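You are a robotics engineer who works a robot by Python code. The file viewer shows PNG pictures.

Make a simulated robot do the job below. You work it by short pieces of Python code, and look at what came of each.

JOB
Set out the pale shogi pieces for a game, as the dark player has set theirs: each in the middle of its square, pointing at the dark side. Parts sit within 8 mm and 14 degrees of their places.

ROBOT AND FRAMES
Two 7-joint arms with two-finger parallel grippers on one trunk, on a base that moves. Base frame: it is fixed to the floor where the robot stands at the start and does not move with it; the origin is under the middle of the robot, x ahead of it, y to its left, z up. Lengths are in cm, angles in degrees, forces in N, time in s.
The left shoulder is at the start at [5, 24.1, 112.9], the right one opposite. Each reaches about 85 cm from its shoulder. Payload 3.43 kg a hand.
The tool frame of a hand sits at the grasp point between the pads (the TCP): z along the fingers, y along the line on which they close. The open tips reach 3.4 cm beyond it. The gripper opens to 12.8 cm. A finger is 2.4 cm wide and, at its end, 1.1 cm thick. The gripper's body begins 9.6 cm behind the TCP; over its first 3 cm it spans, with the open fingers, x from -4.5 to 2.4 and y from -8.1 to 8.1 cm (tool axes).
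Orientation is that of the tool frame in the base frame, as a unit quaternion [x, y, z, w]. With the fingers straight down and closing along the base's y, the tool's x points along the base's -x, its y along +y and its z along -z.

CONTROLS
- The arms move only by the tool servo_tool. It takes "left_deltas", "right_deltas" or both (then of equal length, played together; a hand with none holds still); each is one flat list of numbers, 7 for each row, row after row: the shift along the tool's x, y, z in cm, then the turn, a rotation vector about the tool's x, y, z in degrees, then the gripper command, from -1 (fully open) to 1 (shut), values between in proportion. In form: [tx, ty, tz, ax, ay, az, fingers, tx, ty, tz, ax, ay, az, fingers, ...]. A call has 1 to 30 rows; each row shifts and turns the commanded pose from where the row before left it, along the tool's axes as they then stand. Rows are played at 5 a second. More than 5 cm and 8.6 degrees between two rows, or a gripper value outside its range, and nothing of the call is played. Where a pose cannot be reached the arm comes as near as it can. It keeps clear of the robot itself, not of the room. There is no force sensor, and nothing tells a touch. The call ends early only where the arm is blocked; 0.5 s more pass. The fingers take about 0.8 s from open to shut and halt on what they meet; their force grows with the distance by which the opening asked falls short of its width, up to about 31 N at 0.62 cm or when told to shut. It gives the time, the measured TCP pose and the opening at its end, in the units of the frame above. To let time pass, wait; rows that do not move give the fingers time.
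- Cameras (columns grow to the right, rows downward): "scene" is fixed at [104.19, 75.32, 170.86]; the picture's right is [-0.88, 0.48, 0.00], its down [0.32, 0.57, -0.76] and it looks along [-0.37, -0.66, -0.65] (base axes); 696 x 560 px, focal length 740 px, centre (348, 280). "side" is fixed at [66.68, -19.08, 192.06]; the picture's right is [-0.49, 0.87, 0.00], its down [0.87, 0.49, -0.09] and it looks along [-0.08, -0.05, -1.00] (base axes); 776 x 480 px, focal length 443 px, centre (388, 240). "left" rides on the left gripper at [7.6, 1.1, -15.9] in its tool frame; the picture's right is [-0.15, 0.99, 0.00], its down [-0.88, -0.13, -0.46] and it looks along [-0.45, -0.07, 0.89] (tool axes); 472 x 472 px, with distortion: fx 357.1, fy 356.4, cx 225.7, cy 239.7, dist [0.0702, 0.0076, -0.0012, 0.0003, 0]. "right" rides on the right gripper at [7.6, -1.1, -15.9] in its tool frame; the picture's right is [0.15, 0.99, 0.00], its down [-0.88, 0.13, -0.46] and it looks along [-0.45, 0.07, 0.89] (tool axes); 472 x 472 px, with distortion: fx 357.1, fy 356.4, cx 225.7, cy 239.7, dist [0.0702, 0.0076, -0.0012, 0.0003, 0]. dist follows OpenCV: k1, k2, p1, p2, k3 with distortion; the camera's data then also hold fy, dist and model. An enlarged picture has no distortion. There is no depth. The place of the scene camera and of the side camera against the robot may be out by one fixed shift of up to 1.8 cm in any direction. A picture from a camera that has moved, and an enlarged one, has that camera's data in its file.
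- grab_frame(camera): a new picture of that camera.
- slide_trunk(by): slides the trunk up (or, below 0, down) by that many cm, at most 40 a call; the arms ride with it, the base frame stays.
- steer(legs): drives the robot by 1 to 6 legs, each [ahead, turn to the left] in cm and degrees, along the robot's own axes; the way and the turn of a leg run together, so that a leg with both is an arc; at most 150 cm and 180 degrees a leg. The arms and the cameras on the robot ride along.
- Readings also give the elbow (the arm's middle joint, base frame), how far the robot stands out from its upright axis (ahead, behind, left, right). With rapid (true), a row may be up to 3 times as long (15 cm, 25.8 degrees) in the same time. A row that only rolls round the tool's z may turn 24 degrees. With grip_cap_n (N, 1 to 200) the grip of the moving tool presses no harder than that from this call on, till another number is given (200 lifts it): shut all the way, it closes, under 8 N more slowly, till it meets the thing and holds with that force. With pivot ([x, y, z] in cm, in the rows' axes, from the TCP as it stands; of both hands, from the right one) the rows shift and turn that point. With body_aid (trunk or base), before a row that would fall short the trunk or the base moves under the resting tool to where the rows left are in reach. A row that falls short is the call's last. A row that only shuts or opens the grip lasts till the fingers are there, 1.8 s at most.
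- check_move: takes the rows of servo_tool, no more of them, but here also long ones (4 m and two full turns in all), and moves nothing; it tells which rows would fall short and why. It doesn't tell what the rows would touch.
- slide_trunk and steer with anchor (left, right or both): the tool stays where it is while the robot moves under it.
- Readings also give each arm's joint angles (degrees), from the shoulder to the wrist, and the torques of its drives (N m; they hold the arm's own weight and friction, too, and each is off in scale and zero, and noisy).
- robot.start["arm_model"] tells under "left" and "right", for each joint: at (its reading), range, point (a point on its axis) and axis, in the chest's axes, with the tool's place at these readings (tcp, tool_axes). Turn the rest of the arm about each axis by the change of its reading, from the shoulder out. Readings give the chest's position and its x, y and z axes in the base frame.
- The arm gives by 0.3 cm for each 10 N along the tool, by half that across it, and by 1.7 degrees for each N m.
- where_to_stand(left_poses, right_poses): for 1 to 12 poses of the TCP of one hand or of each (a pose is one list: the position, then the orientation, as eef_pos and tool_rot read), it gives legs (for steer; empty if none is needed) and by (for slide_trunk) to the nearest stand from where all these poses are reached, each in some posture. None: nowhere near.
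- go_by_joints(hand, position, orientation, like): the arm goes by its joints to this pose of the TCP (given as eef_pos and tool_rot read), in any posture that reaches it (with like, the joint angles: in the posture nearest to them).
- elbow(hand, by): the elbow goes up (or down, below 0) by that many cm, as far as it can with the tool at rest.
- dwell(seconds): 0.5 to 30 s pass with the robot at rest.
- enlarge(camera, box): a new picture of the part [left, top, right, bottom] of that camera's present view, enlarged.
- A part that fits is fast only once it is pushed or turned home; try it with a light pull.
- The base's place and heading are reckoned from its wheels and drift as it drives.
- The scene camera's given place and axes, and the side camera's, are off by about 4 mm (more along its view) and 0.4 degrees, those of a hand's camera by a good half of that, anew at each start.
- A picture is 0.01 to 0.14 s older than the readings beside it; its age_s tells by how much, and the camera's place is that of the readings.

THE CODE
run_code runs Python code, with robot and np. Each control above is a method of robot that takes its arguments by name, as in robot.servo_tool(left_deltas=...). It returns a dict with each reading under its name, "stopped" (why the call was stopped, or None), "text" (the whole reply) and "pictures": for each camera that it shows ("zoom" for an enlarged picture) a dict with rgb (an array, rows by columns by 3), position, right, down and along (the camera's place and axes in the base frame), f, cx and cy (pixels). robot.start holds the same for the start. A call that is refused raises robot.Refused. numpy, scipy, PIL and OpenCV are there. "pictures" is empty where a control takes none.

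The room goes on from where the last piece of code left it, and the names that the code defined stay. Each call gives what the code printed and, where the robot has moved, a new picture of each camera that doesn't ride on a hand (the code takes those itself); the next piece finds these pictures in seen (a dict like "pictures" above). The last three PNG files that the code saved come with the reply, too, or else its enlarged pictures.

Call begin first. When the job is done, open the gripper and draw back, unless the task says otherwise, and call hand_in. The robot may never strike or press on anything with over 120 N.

Request:
begin()

```text
The code runs in /workdir/runs/start0.
clock: 0.0
left_eef_pos: [37.01, -4.89, 109.29]
left_tool_rot: [0.0, 1.0, 0.0, 0.0]
left_finger_gap: 12.79
left_joint angles: [110.8, 3.0, -76.7, 85.4, -69.7, 105.1, -92.4]
left_joint torques: [12.64, 2.69, 6.65, -2.41, 0.0, -0.07, 0.23]
left_elbow: [33.89, 23.55, 124.55]
right_eef_pos: [35.24, -36.57, 104.8]
right_tool_rot: [0.001, 1.0, 0.0, 0.0]
right_finger_gap: 12.8
right_joint angles: [-10.0, 116.3, 25.2, 114.9, -60.8, 90.8, -146.7]
right_joint torques: [6.47, 7.41, 5.3, -3.17, 0.05, 0.09, -0.06]
right_elbow: [9.27, -51.49, 126.69]
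trunk travel left (down, up): [-30.0, 10.1]
robot x, y, heading: [-0.13, -0.32, -0.0]
stands out: [41.6, 28.0, 29.8, 58.9]
chest position: [-0.09, 0.04, 112.94]
chest axes: [[1.0, 0.0, 0.0], [0.0, 1.0, 0.0], [0.0, 0.0, 1.0]]
at 0 s; pictures: scene, side
```

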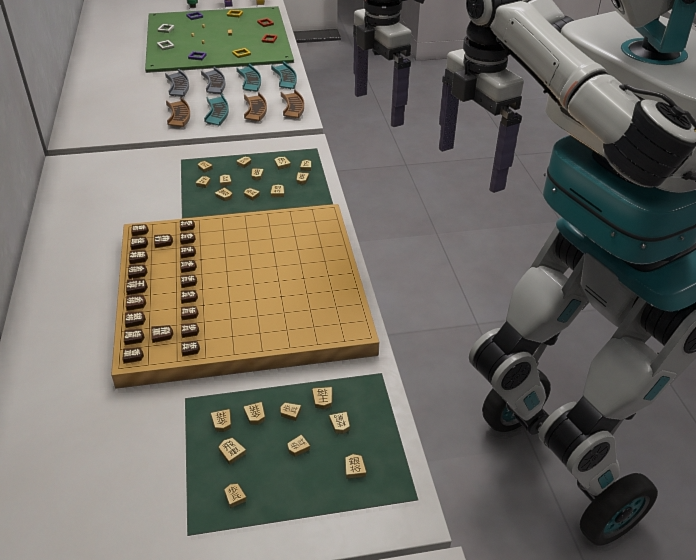

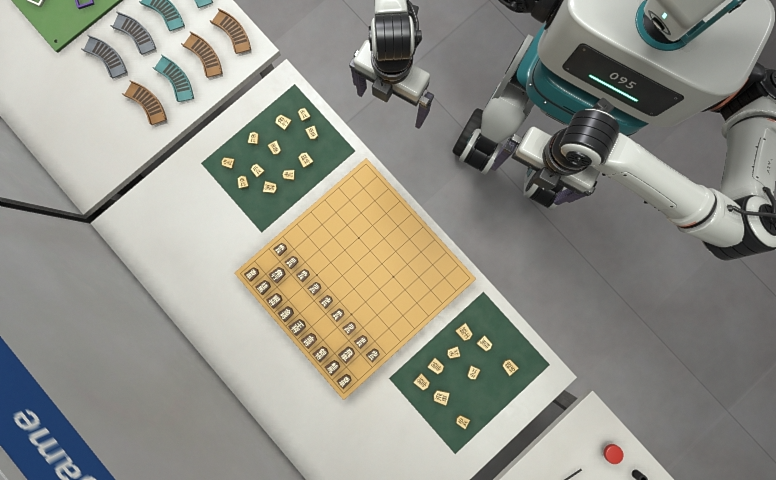

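```python
import numpy as np, cv2, json
from PIL import Image
print(robot.start.keys())
for k,v in robot.start.items():
    if k not in('pictures','text'): print(k, v)
for c,p in robot.start['pictures'].items():
    print(c,{k:(v if k!='rgb' else v.shape) for k,v in p.items()})
r=robot.enlarge(camera='side',box=[380,280,560,460]); Image.fromarray(r['pictures']['zoom']['rgb']).save('a.png')
print({k:(v if k!='rgb' else v.shape) for k,v in r['pictures']['zoom'].items()})
zL=r['pictures']['zoom']
r=robot.enlarge(camera='side',box=[190,70,370,250]); Image.fromarray(r['pictures']['zoom']['rgb']).save('b.png')
zR=r['pictures']['zoom']
r=robot.enlarge(camera='side',box=[225,150,485,410]); Image.fromarray(r['pictures']['zoom']['rgb']).save('c.png')
zB=r['pictures']['zoom']
```

```text
dict_keys(['stopped', 'text', 'clock', 'left_eef_pos', 'left_tool_rot', 'left_finger_gap', 'left_joint angles', 'left_joint torques', 'left_elbow', 'right_eef_pos', 'right_tool_rot', 'right_finger_gap', 'right_joint angles', 'right_joint torques', 'right_elbow', 'trunk travel left (down, up)', 'robot x, y, heading', 'stands out', 'chest position', 'chest axes', 'pictures', 'arm_model'])
stopped None
clock 0.0
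left_eef_pos [37.01, -4.89, 109.29]
left_tool_rot [0.0, 1.0, 0.0, 0.0]
left_finger_gap 12.79
left_joint angles [110.8, 3.0, -76.7, 85.4, -69.7, 105.1, -92.4]
left_joint torques [12.64, 2.69, 6.65, -2.41, 0.0, -0.07, 0.23]
left_elbow [33.89, 23.55, 124.55]
right_eef_pos [35.24, -36.57, 104.8]
right_tool_rot [0.001, 1.0, 0.0, 0.0]
right_finger_gap 12.8
right_joint angles [-10.0, 116.3, 25.2, 114.9, -60.8, 90.8, -146.7]
right_joint torques [6.47, 7.41, 5.3, -3.17, 0.05, 0.09, -0.06]
right_elbow [9.27, -51.49, 126.69]
trunk travel left (down, up) [-30.0, 10.1]
robot x, y, heading [-0.13, -0.32, -0.0]
stands out [41.6, 28.0, 29.8, 58.9]
chest position [-0.09, 0.04, 112.94]
chest axes [[1.0, 0.0, 0.0], [0.0, 1.0, 0.0], [0.0, 0.0, 1.0]]
arm_model {'left': {'at': [110.84, 2.97, -76.71, 85.37, -69.68, 105.09, -92.37], 'range': [[-66.0, 170.0], [-23.0, 147.0], [-147.0, 147.0], [2.0, 144.0], [-164.0, 164.0], [-115.0, 115.0], [-172.0, 172.0]], 'point': [[5.0, 17.67, 0.0], [5.0, 24.11, 0.0], [13.68, 24.6, 3.3], [33.86, 23.78, 11.48], [36.12, 14.78, 14.65], [36.96, -4.9, 19.97], [36.96, -4.9, 14.47]], 'axis': [[0.0, -1.0, 0.0], [-0.3557, 0.0, 0.9346], [-0.9333, -0.0519, -0.3552], [0.3573, -0.2295, -0.9053], [-0.0409, 0.9646, -0.2607], [0.9991, 0.0423, 0.0], [0.0, 0.0003, 1.0]], 'slides': [False, False, False, False, False, False, False], 'tcp': [36.96, -4.9, -3.63], 'tool_axes': [[-1.0, -0.0009, 0.0], [-0.0009, 1.0, -0.0003], [0.0, -0.0003, -1.0]]}, 'right': {'at': [-9.99, 116.3, 25.21, 114.89, -60.8, 90.85, -146.66], 'range': [[-66.0, 170.0], [-23.0, 147.0], [-147.0, 147.0], [2.0, 144.0], [-164.0, 164.0], [-115.0, 115.0], [-172.0, 172.0]], 'point': [[5.0, -17.68, 0.0], [5.0, -24.12, 0.0], [5.71, -32.45, 4.06], [9.3, -51.53, 13.96], [18.27, -47.73, 15.09], [35.32, -36.54, 15.4], [35.33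, -36.54, 9.9]], 'axis': [[0.0, -1.0, 0.0], [-0.9848, 0.0, 0.1734], [0.0768, -0.8965, 0.4363], [-0.2788, 0.4008, 0.8727], [0.836, 0.5484, 0.0152], [-0.5485, 0.8361, -0.0003], [0.0005, 0.0, -1.0]], 'slides': [False, False, False, False, False, False, False], 'tcp': [35.33, -36.54, -8.2], 'tool_axes': [[-1.0, 0.0013, -0.0005], [0.0013, 1.0, 0.0], [0.0005, 0.0, -1.0]]}}
scene {'position': array([104.19,  75.32, 170.86]), 'right': array([-0.8752,  0.4838,  0.    ]), 'down': array([ 0.3156,  0.5709, -0.7579]), 'along': array([-0.3667, -0.6633, -0.6523]), 'f': 740.1, 'cx': 348.0, 'cy': 280.0, 'age_s': 0.11, 'rgb': (560, 696, 3)}
right {'position': array([ 27.6 , -37.76, 120.53]), 'right': array([-1.448e-01,  9.894e-01, -1.000e-04]), 'down': array([0.8801, 0.1289, 0.457 ]), 'along': array([ 0.4521,  0.0661, -0.8895]), 'f': 357.1, 'cx': 225.7, 'cy': 239.7, 'fy': 356.4, 'dist': array([ 0.0702,  0.0076, -0.0012,  0.0003,  0.    ]), 'model': 'radial', 'age_s': 0.101, 'rgb': (472, 472, 3)}
left {'position': array([ 29.29,  -3.65, 125.17]), 'right': array([1.455e-01, 9.894e-01, 3.000e-04]), 'down': array([ 0.8802, -0.1296,  0.4567]), 'along': array([ 0.4518, -0.0662, -0.8896]), 'f': 357.1, 'cx': 225.7, 'cy': 239.7, 'fy': 356.4, 'dist': array([ 0.0702,  0.0076, -0.0012,  0.0003,  0.    ]), 'model': 'radial', 'age_s': 0.116, 'rgb': (472, 472, 3)}
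side {'position': array([ 66.68, -19.08, 192.06]), 'right': array([-0.4936,  0.8697,  0.    ]), 'down': array([ 0.8657,  0.4914, -0.0948]), 'along': array([-0.0825, -0.0468, -0.9955]), 'f': 443.4, 'cx': 388.0, 'cy': 240.0, 'age_s': 0.113, 'rgb': (480, 776, 3)}
{'position': array([ 66.68, -19.08, 192.06]), 'right': array([-0.4936,  0.8697,  0.    ]), 'down': array([ 0.8657,  0.4914, -0.0948]), 'along': array([-0.0825, -0.0468, -0.9955]), 'f': 1182.5, 'cx': 169.3, 'cy': -106.7, 'age_s': 0.113, 'rgb': (480, 776, 3)}
at 0 s; pictures: a.png, b.png, c.png
```

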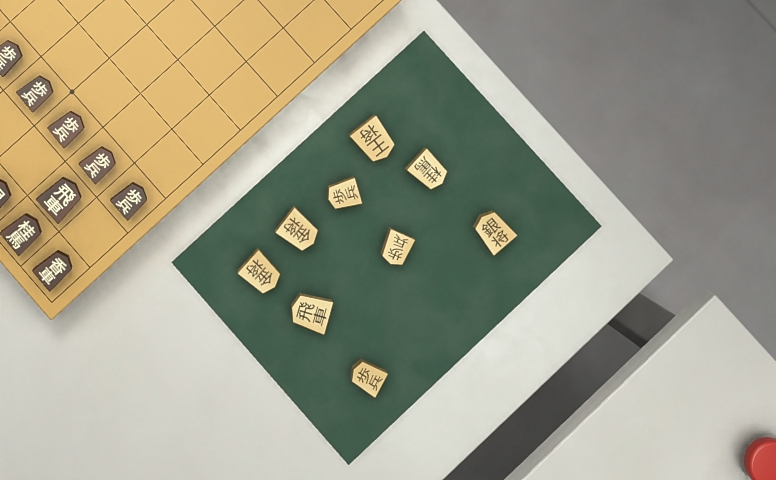

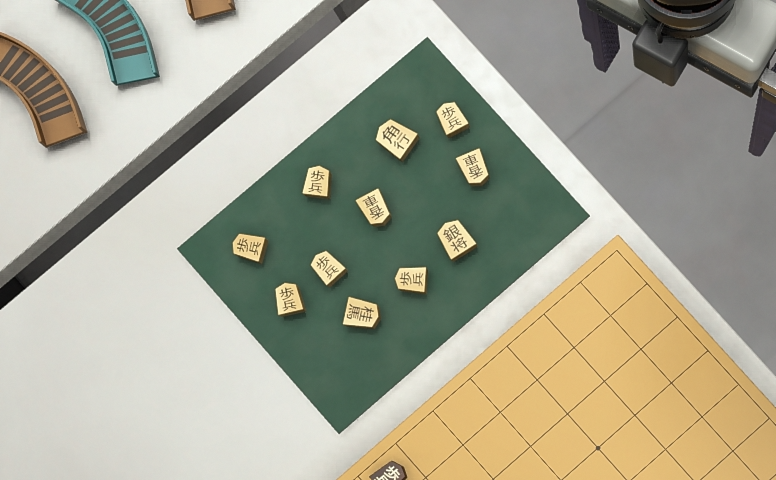

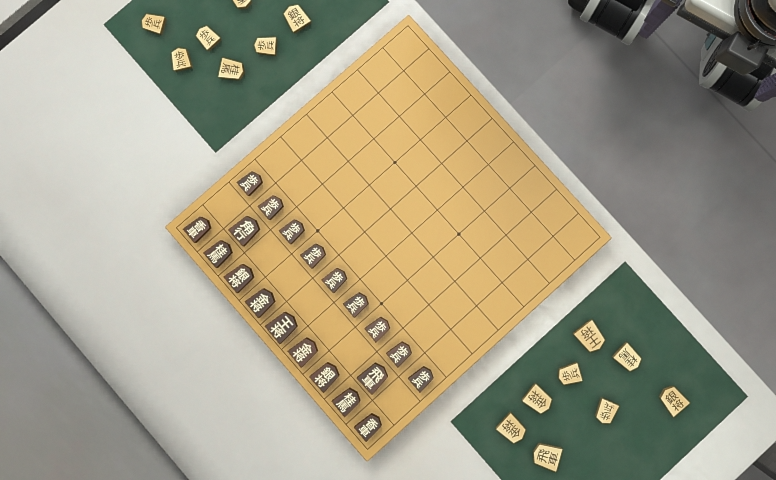

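```python
from scipy.spatial.transform import Rotation as Rot
def ray(p,u,v):
    if 'dist' in p and p.get('dist') is not None:
        K=np.array([[p['f'],0,p['cx']],[0,p.get('fy',p['f']),p['cy']],[0,0,1]])
        x,y=cv2.undistortPoints(np.array([[[u,v]]],float),K,np.array(p['dist'],float))[0,0]
    else:
        x=(u-p['cx'])/p['f']; y=(v-p['cy'])/p['f']
    d=x*np.array(p['right'])+y*np.array(p['down'])+np.array(p['along'])
    return np.array(p['position'],float), d/np.linalg.norm(d)
def onz(p,u,v,z):
    o,d=ray(p,u,v); return o+d*(z-o[2])/d[2]
def tri(obs):
    A=np.zeros((3,3));b=np.zeros(3);rs=[]
    for p,u,v in obs:
        o,d=ray(p,u,v); M=np.eye(3)-np.outer(d,d); A+=M;b+=M@o; rs.append((o,M))
    X=np.linalg.solve(A,b)
    return X,[float(np.linalg.norm(M@(X-o))) for o,M in rs]
def proj(p,X):
    X=np.atleast_2d(np.array(X,float)); d=X-np.array(p['position'])
    c=np.stack([d@np.array(p['right']),d@np.array(p['down']),d@np.array(p['along'])],1)
    x=c[:,0]/c[:,2];y=c[:,1]/c[:,2]
    if 'dist' in p and p.get('dist') is not None:
        k1,k2,p1,p2,k3=p['dist']; r2=x*x+y*y; s=1+k1*r2+k2*r2**2+k3*r2**3
        x,y=x*s+2*p1*x*y+p2*(r2+2*x*x), y*s+p1*(r2+2*y*y)+2*p2*x*y
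    return np.stack([p['f']*x+p['cx'],p.get('fy',p['f'])*y+p['cy']],1)
S=robot.start['pictures']['scene'];D=robot.start['pictures']['side']
np.set_printoptions(precision=2,suppress=True,linewidth=150)
for n,a,b in [('b near right',(339,205),(366,159)),('b near left',(379,340),(475,280)),('b far left',(112,375),(344,399)),('b far right',(124,225),(235,273)),
  ('Lmat',(382,374),(484,293)),('Lmat',(417,500),(549,365)),('Lmat',(188,534),(455,453)),('Lmat',(186,398),(390,378)),
  ('Rmat',(317,149),(296,84)),('Rmat',(181,159),(202,162))]:
    print(n,*tri([(S,*a),(D,*b)]))
r=robot.enlarge(camera='scene',box=[170,360,430,540]); Image.fromarray(r['pictures']['zoom']['rgb']).save('a.png')
r=robot.enlarge(camera='scene',box=[100,290,240,400]); Image.fromarray(r['pictures']['zoom']['rgb']).save('b.png')
Image.fromarray(np.hstack([robot.start['pictures']['left']['rgb'],robot.start['pictures']['right']['rgb']])).save('c.png')
```

```text
b near right [ 42.22 -39.9   79.59] [0.4218907385021626, 0.42189073850216197]
b near left [55.75 -0.49 80.07] [0.3922213289158684, 0.3922213289158681]
b far left [ 97.7  -14.62  79.83] [0.8426177822795586, 0.8426177822795404]
b far right [ 84.43 -54.04  80.05] [0.7693528988418992, 0.7693528988419013]
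Lmat [57.33  3.7  76.36] [0.5620908340856847, 0.5620908340857054]
Lmat [65.23 26.96 75.88] [0.6113024160864382, 0.6113024160864317]
Lmat [96.26 16.36 76.26] [0.819586546746348, 0.8195865467463677]
Lmat [88.25 -6.94 76.67] [0.8067558752330407, 0.8067558752330027]
Rmat [ 33.2  -67.37  76.54] [0.7342946503822556, 0.7342946503822476]
Rmat [ 64.22 -77.95  77.03] [0.8606432884334392, 0.8606432884334554]
at 0 s; pictures: a.png, b.png, c.png
```

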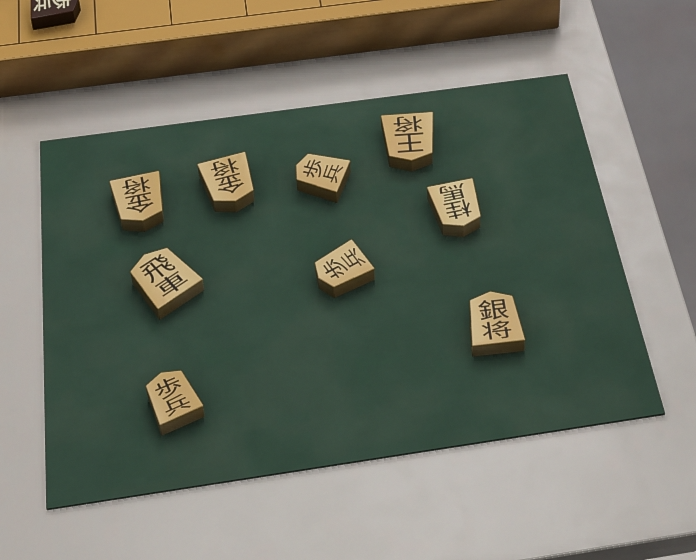

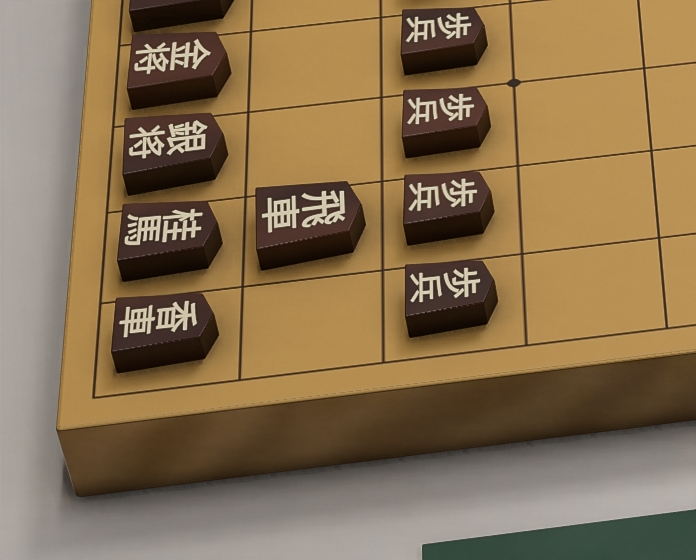

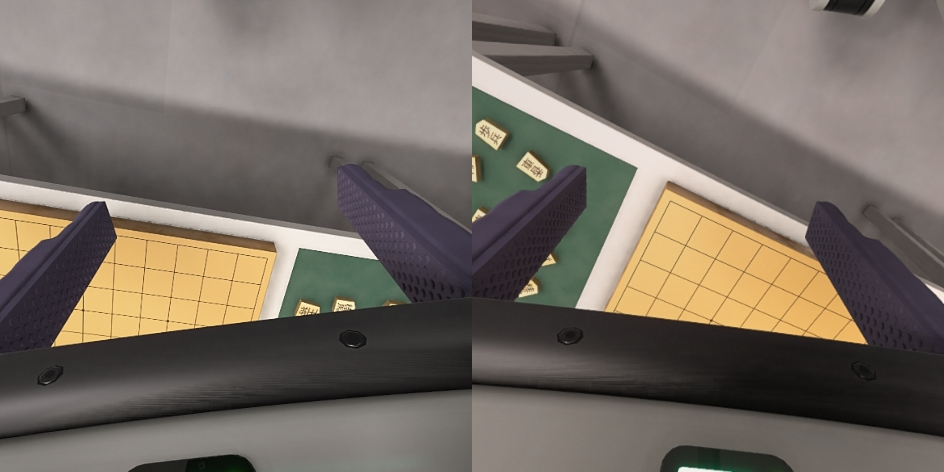

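```python
r=robot.enlarge(camera='scene',box=[400,100,696,560]); zs=r['pictures']['zoom']; Image.fromarray(zs['rgb']).save('a.png')
r=robot.enlarge(camera='side',box=[420,0,776,240]); zd=r['pictures']['zoom'];Image.fromarray(zd['rgb']).save('b.png')
def ony(p,u,v,y):
    o,d=ray(p,u,v); return o+d*(y-o[1])/d[1]
for y in (-25,-15,0,15,25):
    print(y,'knee far',ony(S,470,355,y),'knee near',ony(S,560,450,y),'teal',ony(S,546,190,y),'wheel',ony(S,618,508,y))
for z in (20,30,40,80,90,100,110):
    print(z,'knee',onz(D,470,165,z),'teal',onz(D,562,105,z),'chest',onz(D,595,100,z))
print('table edge',onz(D,288,60,76),onz(D,577,377,76))
```

```text
-25 knee far [ 12.78 -25.    31.72] knee near [-34.7  -25.   -39.78] teal [ -2.1  -25.    77.72] wheel [ -85.77  -25.   -114.94]
-15 knee far [ 21.89 -15.    45.59] knee near [-20.86 -15.   -18.78] teal [  8.49 -15.    87.  ] wheel [-66.84 -15.   -86.45]
0 knee far [35.56  0.   66.4 ] knee near [-0.09  0.   12.71] teal [ 24.38   0.   100.93] wheel [-38.43   0.   -43.72]
15 knee far [49.23 15.   87.2 ] knee near [20.68 15.   44.21] teal [ 40.28  15.   114.86] wheel [-10.03  15.    -0.98]
25 knee far [ 58.34  25.   101.07] knee near [34.52 25.   65.2 ] teal [ 50.87  25.   124.14] wheel [ 8.91 25.   27.51]
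20 knee [ 10.43 -13.65  20.  ] teal [-29.4    6.71  20.  ] chest [-37.79  17.28  20.  ]
30 knee [ 13.7  -13.96  30.  ] teal [-23.82   5.21  30.  ] chest [-31.72  15.17  30.  ]
40 knee [ 16.97 -14.28  40.  ] teal [-18.23   3.71  40.  ] chest [-25.65  13.06  40.  ]
80 knee [ 30.04 -15.54  80.  ] teal [ 4.11 -2.28 80.  ] chest [-1.36  4.6  80.  ]
90 knee [ 33.31 -15.86  90.  ] teal [ 9.69 -3.78 90.  ] chest [ 4.71  2.49 90.  ]
100 knee [ 36.58 -16.17 100.  ] teal [ 15.27  -5.28 100.  ] chest [ 10.78   0.38 100.  ]
110 knee [ 39.85 -16.49 110.  ] teal [ 20.86  -6.78 110.  ] chest [ 16.85  -1.74 110.  ]
table edge [ 27.56 -72.73  76.  ] [63.8 34.8 76. ]
at 0 s; pictures: a.png, b.png
```

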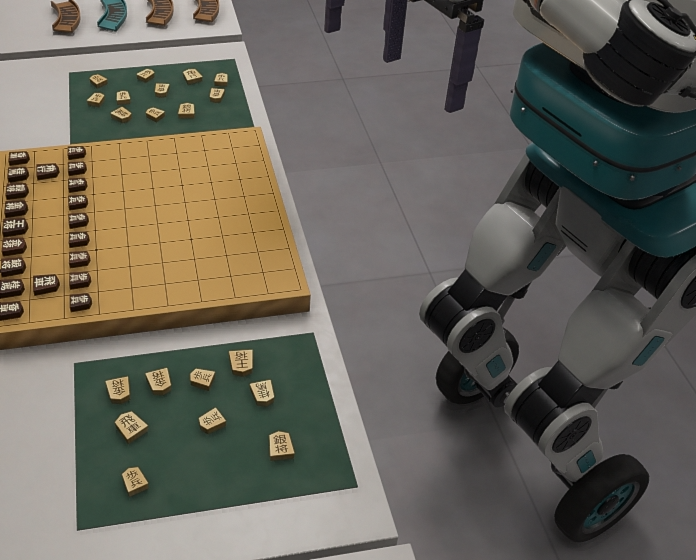

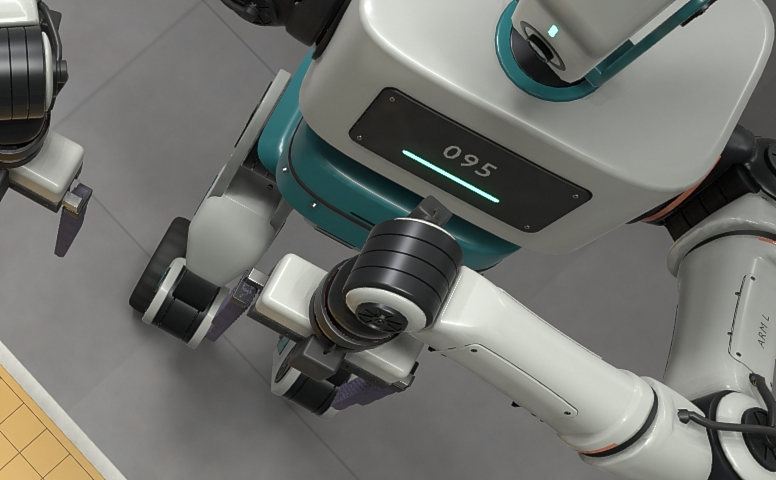

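```python
r=robot.steer(legs=[[0,-26],[22,0],[0,7]])
print(r['text'])
```

```text
clock: 4.0
left_eef_pos: [53.12, -27.29, 109.29]
left_tool_rot: [0.172, 0.985, 0.001, 0.0]
left_finger_gap: 12.79
left_joint angles: [110.8, 2.9, -76.7, 85.3, -69.7, 105.1, -92.4]
left_joint torques: [12.78, 2.98, 6.68, -2.14, 0.01, -0.09, 0.22]
left_elbow: [60.12, 0.77, 124.49]
right_eef_pos: [40.82, -56.42, 104.8]
right_tool_rot: [0.174, 0.985, 0.0, 0.0]
right_finger_gap: 12.8
right_joint angles: [-10.0, 116.3, 25.2, 114.8, -60.8, 90.8, -146.7]
right_joint torques: [7.09, 7.42, 5.29, -2.79, 0.04, 0.07, -0.06]
right_elbow: [11.49, -61.68, 126.85]
trunk travel left (down, up): [-30.0, 10.1]
robot x, y, heading: [20.18, -9.94, -20.0]
stands out: [41.6, 28.0, 29.8, 58.8]
chest position: [20.07, -10.01, 112.95]
chest axes: [[0.9404, -0.3401, 0.0], [0.3401, 0.9404, -0.0001], [0.0001, 0.0001, 1.0]]
at 4 s; pictures: scene, side
```

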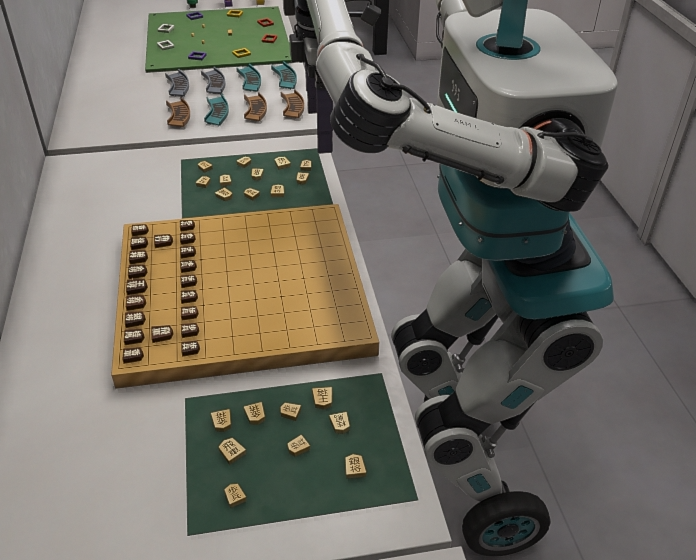

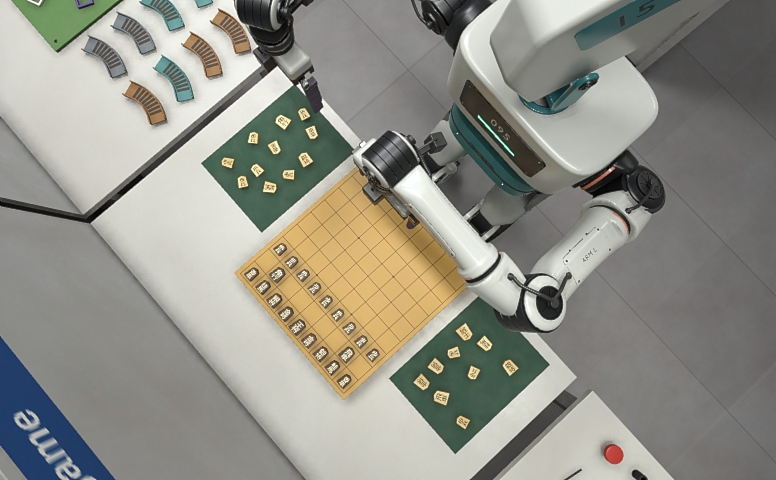

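```python
HD=-19.0
def Rz(a): return Rot.from_euler('z',a,degrees=True).as_matrix()
RT=Rz(HD)
def W(n,t,z): return RT@np.array([n,t,z],float)     # table frame -> base
def T(p): return RT.T@np.array(p,float)
R0=np.diag([-1.,1,-1])
def Rt(yaw,tx=0,ty=0): return Rz(HD+yaw)@Rot.from_euler('xy',[tx,ty],degrees=True).as_matrix()@R0
ST={'last':r}
GRIP={'left':-1.0,'right':-1.0}
def upd(r):
    if 'left_eef_pos' in r: ST['last']=r
    return r
def pose(h,r=None):
    r=r or ST['last']
    return np.array(r[h+'_eef_pos'],float),Rot.from_quat(r[h+'_tool_rot']).as_matrix()
def yaw_of(R):
    v=RT.T@(-R[:,0]); return np.degrees(np.arctan2(v[1],v[0]))
def g_of(gap): return float(np.clip(1-2*gap/12.8,-1,1))
def seg(p0,Ra,p1,Rb,g,step=4.0,astep=8.0,rv=None,nmin=1):
    # rows from pose a to pose b; rv = rotation vector in the base frame (deg)
    if rv is None: rv=Rot.from_matrix(Rb@Ra.T).as_rotvec(degrees=True)
    n=max(nmin,int(np.ceil(np.linalg.norm(p1-p0)/step)),int(np.ceil(np.linalg.norm(rv)/astep)))
    rows=[];R=Ra.copy()
    dR=Rot.from_rotvec(np.array(rv)/n,degrees=True).as_matrix()
    for i in range(n):
        rows.append(list(R.T@((p1-p0)/n))+list(R.T@np.array(rv)/n)+[g])
        R=dR@R
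    return rows
def play(h,rows,**kw):
    r=None
    for i in range(0,len(rows),30):
        flat=[float(x) for row in rows[i:i+30] for x in row]
        r=upd(robot.servo_tool(**{h+'_deltas':flat},**kw))
        GRIP[h]=rows[min(i+29,len(rows)-1)][6]
        if r['stopped']:
            print('STOPPED',r['stopped']); raise RuntimeError(r['text'])
    return r
def goto(h,p,R,g=None,step=4.0,astep=8.0,**kw):
    p0,Ra=pose(h)
    g=GRIP[h] if g is None else g
    r=play(h,seg(p0,Ra,np.array(p,float),R,g,step,astep),**kw)
    return r
def rep(h):
    p,R=pose(h); r=ST['last']
    print(h,'T',T(p),'yaw %.1f'%yaw_of(R),'tilt %.1f'%np.degrees(np.arccos(min(1,-R[2,2]))),'gap',r[h+'_finger_gap'],'q',r[h+'_joint angles'],'base',r['robot x, y, heading'],'cz',r['chest position'][2])
def grab(c):
    r=robot.grab_frame(camera=c); upd(r)
    p=r['pictures'][c]
    if c in('left','right'): p['tcp']=pose(c)
    return p
rep('left');rep('right')
r=goto('left',W(62,5,98),Rt(0)); print(r['text']); print(r['pictures'].keys())
rep('left')
rr=robot.grab_frame(camera='left'); print(rr.keys()); print(rr['text'])
p=grab('left'); Image.fromarray(p['rgb']).save('a.png')
```

```text
left T [ 59.11  -8.51 109.29] yaw -0.8 tilt 0.1 gap 12.79 q [110.8, 2.9, -76.7, 85.3, -69.7, 105.1, -92.4] base [20.18, -9.94, -20.0] cz 112.95
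right T [ 56.96 -40.06 104.8 ] yaw -1.0 tilt 0.0 gap 12.8 q [-10.0, 116.3, 25.2, 114.8, -60.8, 90.8, -146.7] base [20.18, -9.94, -20.0] cz 112.95
clock: 5.4
left_eef_pos: [59.98, -15.54, 98.13]
left_tool_rot: [0.169, 0.986, -0.005, 0.0]
left_finger_gap: 12.79
left_joint angles: [101.1, 29.4, -86.4, 108.7, -77.9, 95.0, -99.3]
left_joint torques: [12.64, 0.14, 6.74, -1.84, -0.04, 0.03, 0.27]
left_elbow: [63.26, 14.46, 118.34]
right_eef_pos: [40.82, -56.43, 104.8]
right_tool_rot: [0.173, 0.985, 0.0, -0.001]
right_finger_gap: 12.8
right_joint angles: [-10.0, 116.3, 25.2, 114.8, -60.7, 90.9, -146.8]
right_joint torques: [6.03, 8.07, 5.49, -2.91, 0.0, 0.07, -0.03]
right_elbow: [11.49, -61.68, 126.85]
left joints allow a turn about the tool's z of: [70.0, -300.0]
trunk travel left (down, up): [-30.0, 10.1]
robot x, y, heading: [20.18, -9.94, -20.0]
stands out: [44.0, 28.0, 43.3, 58.9]
chest position: [20.05, -10.03, 112.9]
chest axes: [[0.9404, -0.34, 0.0001], [0.34, 0.9404, 0.0002], [-0.0001, -0.0001, 1.0]]
dict_keys([])
left T [61.77  4.83 98.13] yaw -0.5 tilt 0.6 gap 12.79 q [101.1, 29.4, -86.4, 108.7, -77.9, 95.0, -99.3] base [20.18, -9.94, -20.0] cz 112.9
dict_keys(['stopped', 'text', 'taken', 'pictures'])
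taken
at 5 s; pictures: scene, side, a.png
```

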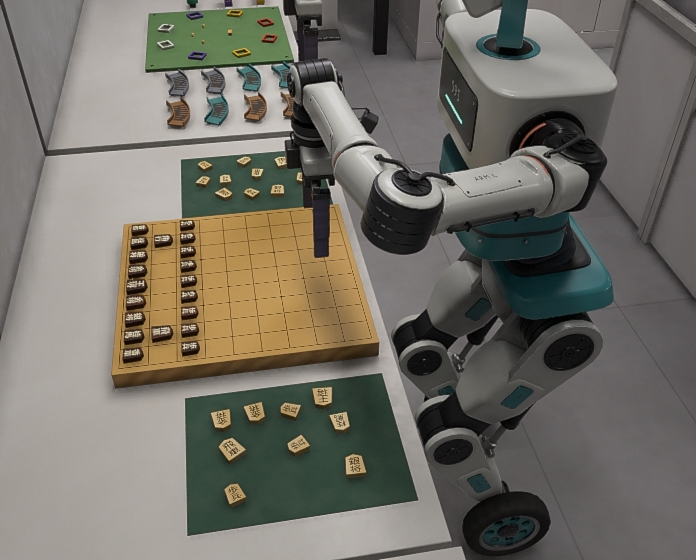

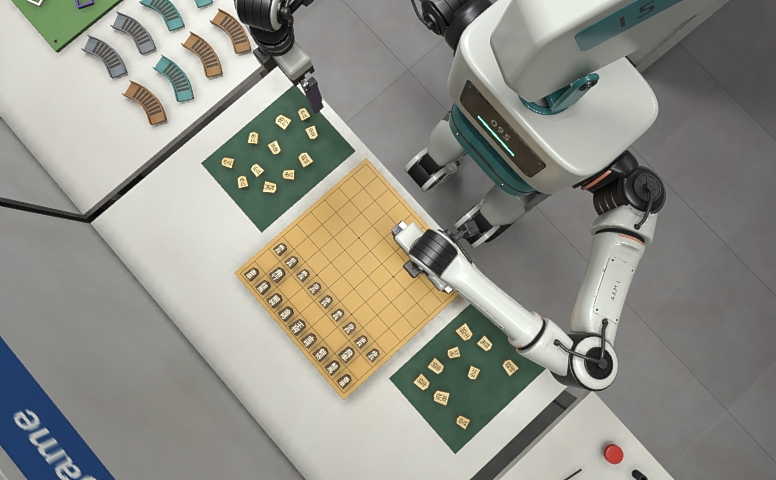

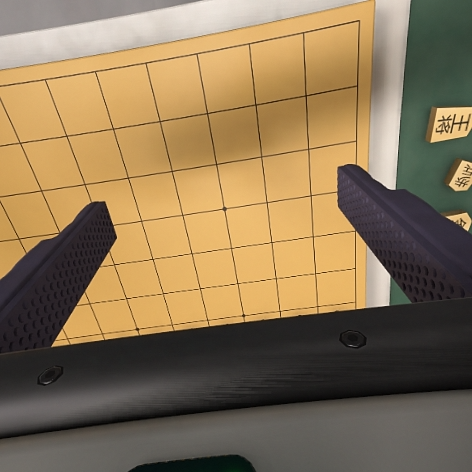

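```python
r=upd(robot.dwell(seconds=0.6)); rep('left')
from scipy.optimize import least_squares
from scipy import ndimage as ndi
def ortho(p,n0,n1,t0,t1,z,res=0.04):
    # picture up = +n, picture right = -t
    ns=np.arange(n1,n0,-res); ts=np.arange(t1,t0,-res)
    NN,TT=np.meshgrid(ns,ts,indexing='ij')
    X=np.stack([NN.ravel(),TT.ravel(),np.full(NN.size,z)],1)@RT.T
    uv=proj(p,X).astype(np.float32).reshape(len(ns),len(ts),2)
    return cv2.remap(p['rgb'],uv[...,0],uv[...,1],cv2.INTER_CUBIC,borderValue=(0,0,0))
p=grab('left'); P0=p
for uv in [(359,21),(224,209),(243,316),(137,329),(95,72)]:
    print(uv,T(onz(p,*uv,79.8)))
for uv in [(395,162),(459,234),(381,303),(318,231)]:
    print('side',uv,T(onz(zB,*uv,79.8)))
Image.fromarray(ortho(p,50,80,-20,25,79.8,0.05)).save('a.png')
Image.fromarray(ortho(zB,50,100,-28,22,79.8,0.06)).save('b.png')
```

```text
left T [61.77  4.82 98.14] yaw -0.2 tilt 0.3 gap 12.79 q [101.2, 29.3, -86.4, 108.6, -77.9, 95.1, -99.2] base [20.18, -9.94, -20.0] cz 112.85
(359, 21) [53.81 16.54 79.8 ]
(224, 209) [67.95  3.52 79.8 ]
(243, 316) [82.01  3.62 79.8 ]
(137, 329) [82.   -9.44 79.8 ]
(95, 72) [54.01 -5.35 79.8 ]
side (395, 162) [67.37 -9.7  79.8 ]
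side (459, 234) [67.3   3.54 79.8 ]
side (381, 303) [81.41  3.53 79.8 ]
side (318, 231) [81.49 -9.52 79.8 ]
at 6 s; pictures: scene, side, a.png, b.png
```

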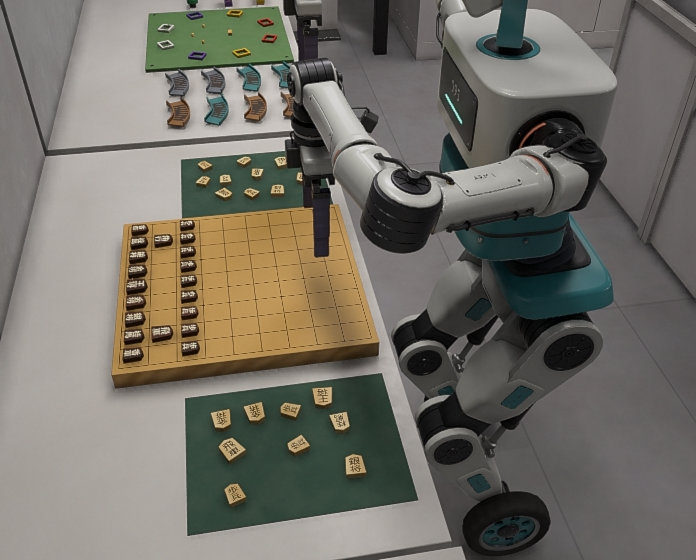

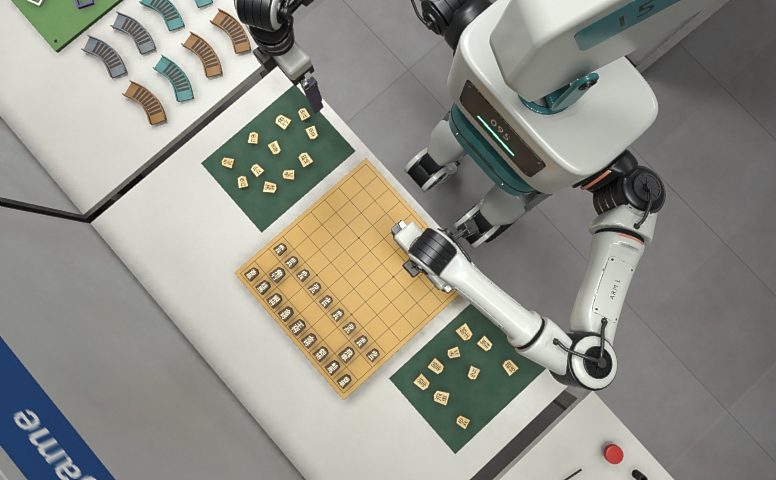

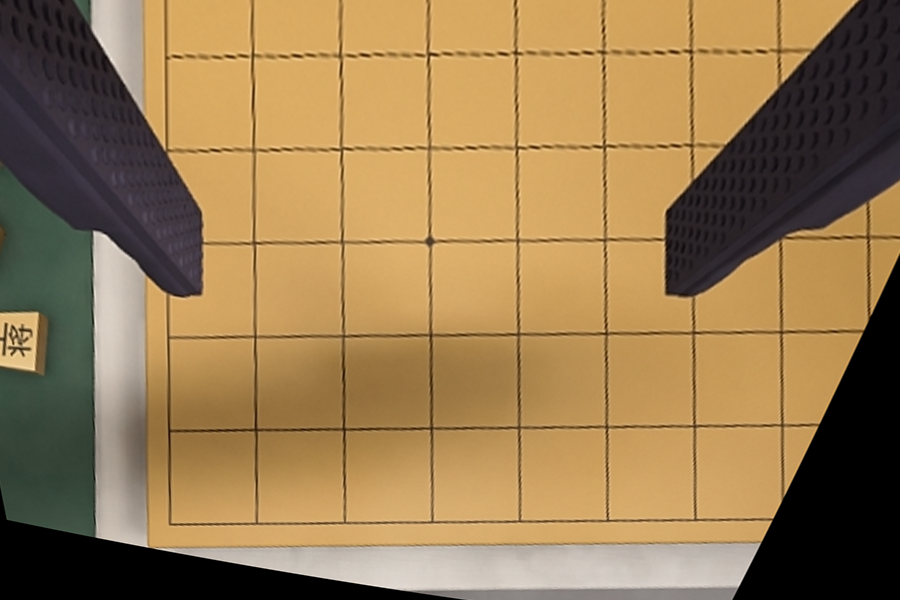

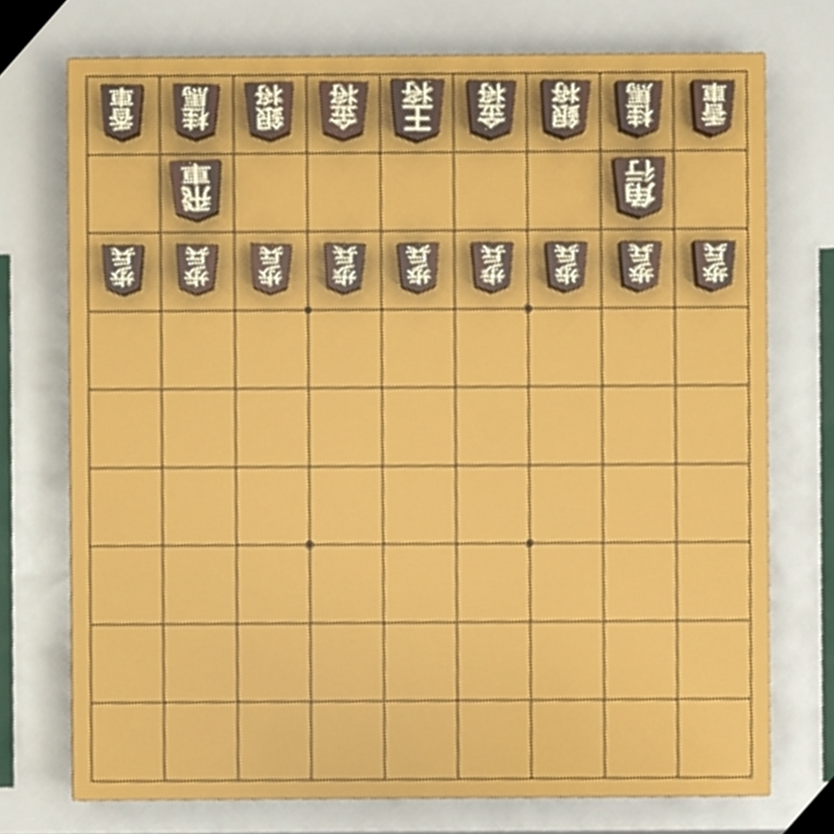

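```python
BD=dict(n=75.0,t=-3.0,z=79.8,yaw=0.4,pn=4.69,pt=4.37)
def gridpt(i,j,B=None):  # i,j in line indices 0..9 (i from near, j from right), floats allowed; table frame
    B=B or BD
    v=Rz(B['yaw'])@np.array([(i-4.5)*B['pn'],(j-4.5)*B['pt'],0])
    return v+np.array([B['n'],B['t'],B['z']])
def crossings(p,half=1.4,res=0.04):
    out=[];H,Wd=p['rgb'].shape[:2]
    for i in range(0,7):
        for j in range(10):
            c=gridpt(i,j)
            if (RT@c-p['position'])@p['along']<5: continue
            uv=proj(p,RT@c)[0]
            if not(12<uv[0]<Wd-12 and 12<uv[1]<H-12): continue
            ok=True
            for it,hf in enumerate((half,0.9)):
                im=ortho(p,c[0]-hf,c[0]+hf,c[1]-hf,c[1]+hf,c[2],res).astype(float)
                g=im[...,0]+im[...,1]
                bg=ndi.grey_closing(g,size=(15,15))
                d=np.clip((bg-g)/np.maximum(bg,1),0,1)
                if it==1:
                    sm=ndi.uniform_filter(im,(9,9,1))
                    if not((sm[...,0]>sm[...,2]*1.45)&(sm[...,0]>70)).all(): ok=False;break
                a=d.mean(1);b=d.mean(0); off=[]
                for pr in(a,b):
                    pr=pr-np.median(pr); k=int(np.argmax(ndi.gaussian_filter1d(pr,1.5)))
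                    if pr[k]<0.03 or k<5 or k>len(pr)-6: ok=False;break
                    w=np.clip(pr[k-5:k+6]-0.15*pr[k],0,None); off.append((w*np.arange(k-5,k+6)).sum()/w.sum())
                if not ok:break
                c=np.array([c[0]+hf-off[0]*res,c[1]+hf-off[1]*res,c[2]])
            if ok: out.append((i,j,*proj(p,RT@c)[0]))
    return out
VIEWS=[]
def settle(s=0.5): return upd(robot.dwell(seconds=s))
def view(h,n,t,z,yaw,tx=0,ty=0):
    goto(h,W(n,t,z),Rt(yaw,tx,ty)); settle(0.8); p=grab(h); p['h']=h; p['cr']=crossings(p); VIEWS.append(p)
    rep(h); print('  crossings',len(p['cr'])); return p
p=P0;p['h']='left';p['cr']=crossings(p);VIEWS.append(p);print(len(p['cr']))
view('left',64,5,89,0)
view('left',66,5,90,0,0,18)
view('left',66,3,90,0,0,-20)
view('left',66,3,91,60)
view('left',66,3,91,120)
view('left',64,3,91,180)
def montage(ps,cols=3,mark=True):
    ims=[]
    for p in ps:
        im=p['rgb'].copy()
        if mark:
            for i,j,u,v in p.get('cr',[]): cv2.circle(im,(int(round(u)),int(round(v))),3,(255,0,0),1)
        ims.append(im)
    while len(ims)%cols: ims.append(np.zeros_like(ims[0]))
    return Image.fromarray(np.vstack([np.hstack(ims[i:i+cols]) for i in range(0,len(ims),cols)]))
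montage(VIEWS[1:]).save('a.png')
```

```text
46
left T [63.99  4.89 88.82] yaw 0.2 tilt 0.1 gap 12.79 q [92.0, 29.0, -93.7, 106.1, -88.9, 86.9, -101.9] base [20.18, -9.94, -20.0] cz 113.24
  crossings 21
left T [66.17  5.24 89.95] yaw 0.1 tilt 18.1 gap 12.79 q [89.9, 22.3, -91.2, 82.5, -74.1, 97.3, -118.0] base [20.18, -9.94, -20.0] cz 113.24
  crossings 25
left T [65.98  3.14 90.04] yaw -0.1 tilt 20.0 gap 12.79 q [97.4, 26.8, -98.1, 117.1, -106.4, 83.5, -87.1] base [20.18, -9.94, -20.0] cz 112.4
  crossings 30
left T [66.1   2.91 90.99] yaw 60.0 tilt 0.2 gap 12.79 q [93.4, 24.0, -90.3, 99.1, -86.7, 90.7, -44.2] base [20.18, -9.94, -20.0] cz 112.4
  crossings 29
left T [65.92  3.01 91.02] yaw 119.7 tilt 0.0 gap 12.79 q [95.6, 24.5, -92.9, 99.9, -85.2, 88.6, 16.0] base [20.18, -9.94, -20.0] cz 112.4
  crossings 26
left T [63.99  2.93 91.05] yaw -179.6 tilt 0.2 gap 12.79 q [96.6, 25.3, -93.6, 104.0, -84.7, 87.8, 79.6] base [20.18, -9.94, -20.0] cz 112.4
  crossings 27
at 20 s; pictures: scene, side, a.png
```

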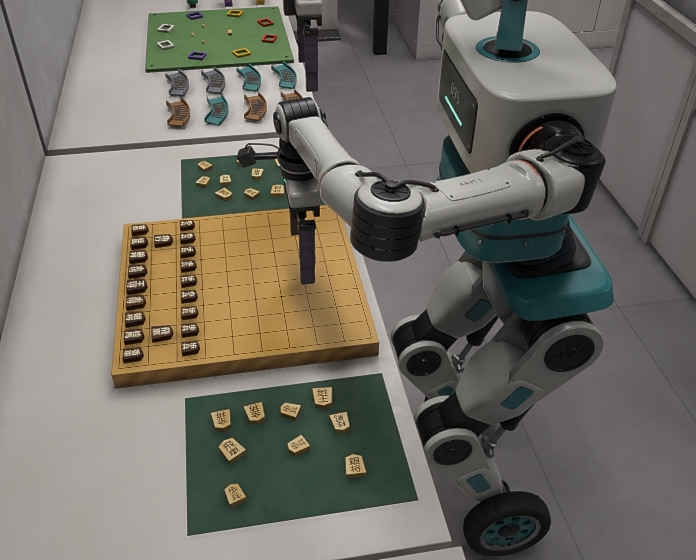

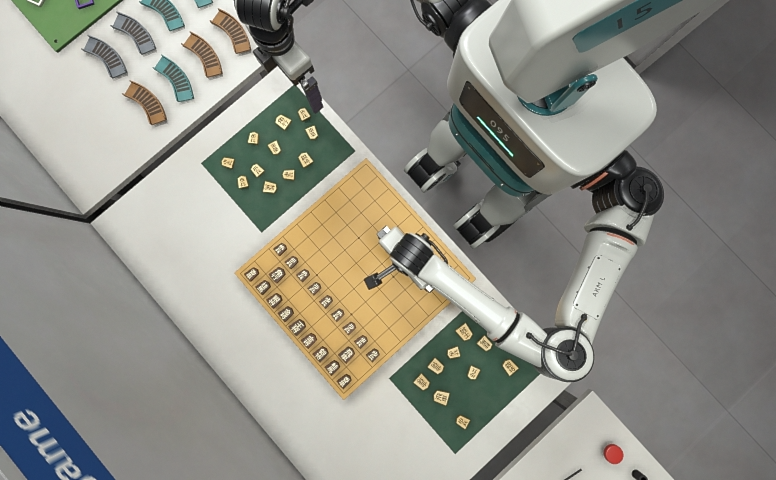

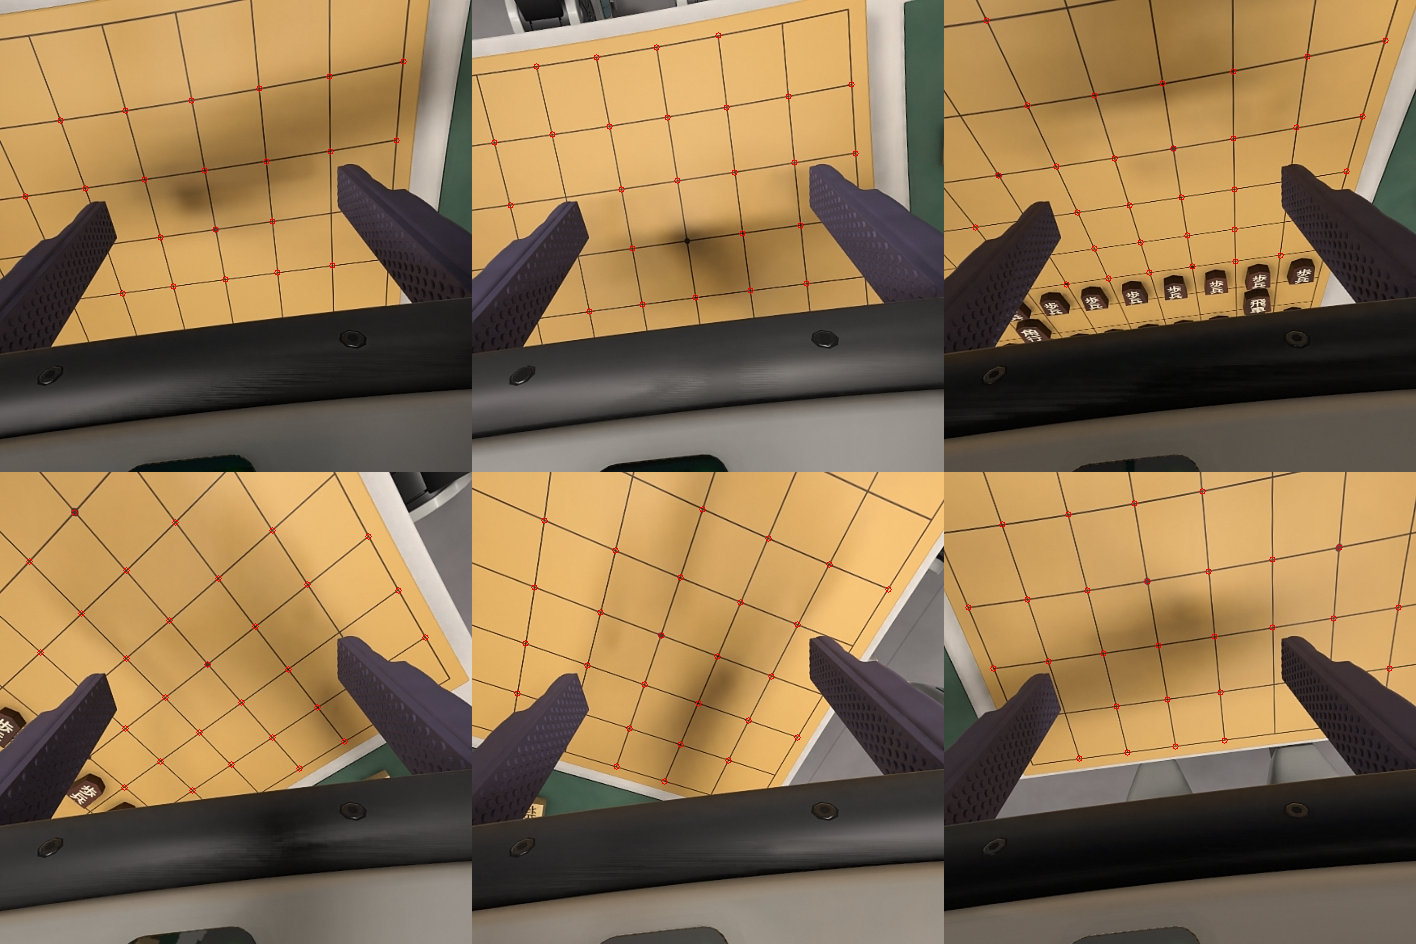

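```python
view('left',64,10,92,120,15,0)
goto('left',W(64,25,100),Rt(60))
goto('left',W(66,34,98),Rt(0)); settle(0.8); rep('left'); ML=[grab('left')]
view('right',62,-12,97,0)
view('right',64,-10,89,0)
view('right',66,-10,90,0,0,18)
view('right',66,-9,90,0,0,-20)
view('right',66,-9,91,-60)
view('right',66,-9,91,-120)
view('right',64,-9,91,-179)
view('right',64,-14,92,-120,-15,0)
montage(VIEWS[-8:]+ML).save('a.png')
```

```text
left T [64.06 10.11 91.82] yaw 119.6 tilt 15.3 gap 12.79 q [89.7, 38.5, -85.9, 99.0, -74.3, 93.6, 1.9] base [20.18, -9.94, -20.0] cz 112.4
  crossings 20
left T [66.05 33.86 97.94] yaw -0.1 tilt 0.3 gap 12.79 q [92.3, 68.1, -76.8, 101.4, -85.7, 104.9, -145.2] base [20.18, -9.94, -20.0] cz 112.86
right T [ 61.45 -14.41  97.52] yaw -0.1 tilt 0.3 gap 12.8 q [-65.9, 146.8, 78.8, 111.1, -70.6, 85.0, -105.7] base [20.18, -9.94, -20.0] cz 112.55
  crossings 40
right T [ 61.54 -14.38  97.33] yaw -0.0 tilt 0.3 gap 12.8 q [-66.2, 147.0, 78.6, 111.2, -70.9, 84.6, -105.6] base [20.18, -9.94, -20.0] cz 112.55
  crossings 39
right T [ 61.58 -14.43  97.37] yaw -0.1 tilt 0.3 gap 12.8 q [-66.3, 147.0, 78.4, 111.0, -71.0, 84.5, -105.7] base [20.18, -9.94, -20.0] cz 112.55
  crossings 39
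right T [ 61.68 -14.48  96.96] yaw -0.1 tilt 1.0 gap 12.8 q [-66.5, 146.7, 78.2, 111.6, -71.8, 83.6, -105.4] base [20.18, -9.94, -20.0] cz 112.55
  crossings 40
right T [ 61.81 -14.27  96.81] yaw -2.0 tilt 1.1 gap 12.8 q [-66.5, 146.7, 77.8, 111.6, -71.9, 83.0, -103.7] base [20.18, -9.94, -20.0] cz 112.55
  crossings 39
right T [ 61.89 -14.25  96.62] yaw -5.9 tilt 1.4 gap 12.8 q [-66.2, 147.0, 77.1, 111.4, -71.9, 82.3, -99.8] base [20.18, -9.94, -20.0] cz 112.55
  crossings 39
right T [ 61.91 -14.11  96.19] yaw -13.5 tilt 1.6 gap 12.8 q [-66.4, 146.8, 77.0, 111.9, -72.4, 81.8, -91.9] base [20.18, -9.94, -20.0] cz 112.54
  crossings 39
right T [ 61.83 -14.27  96.17] yaw -17.5 tilt 1.4 gap 12.8 q [-66.1, 146.6, 76.3, 111.7, -71.9, 81.5, -88.5] base [20.18, -9.94, -20.0] cz 112.54
  crossings 38
at 40 s; pictures: scene, side, a.png
```

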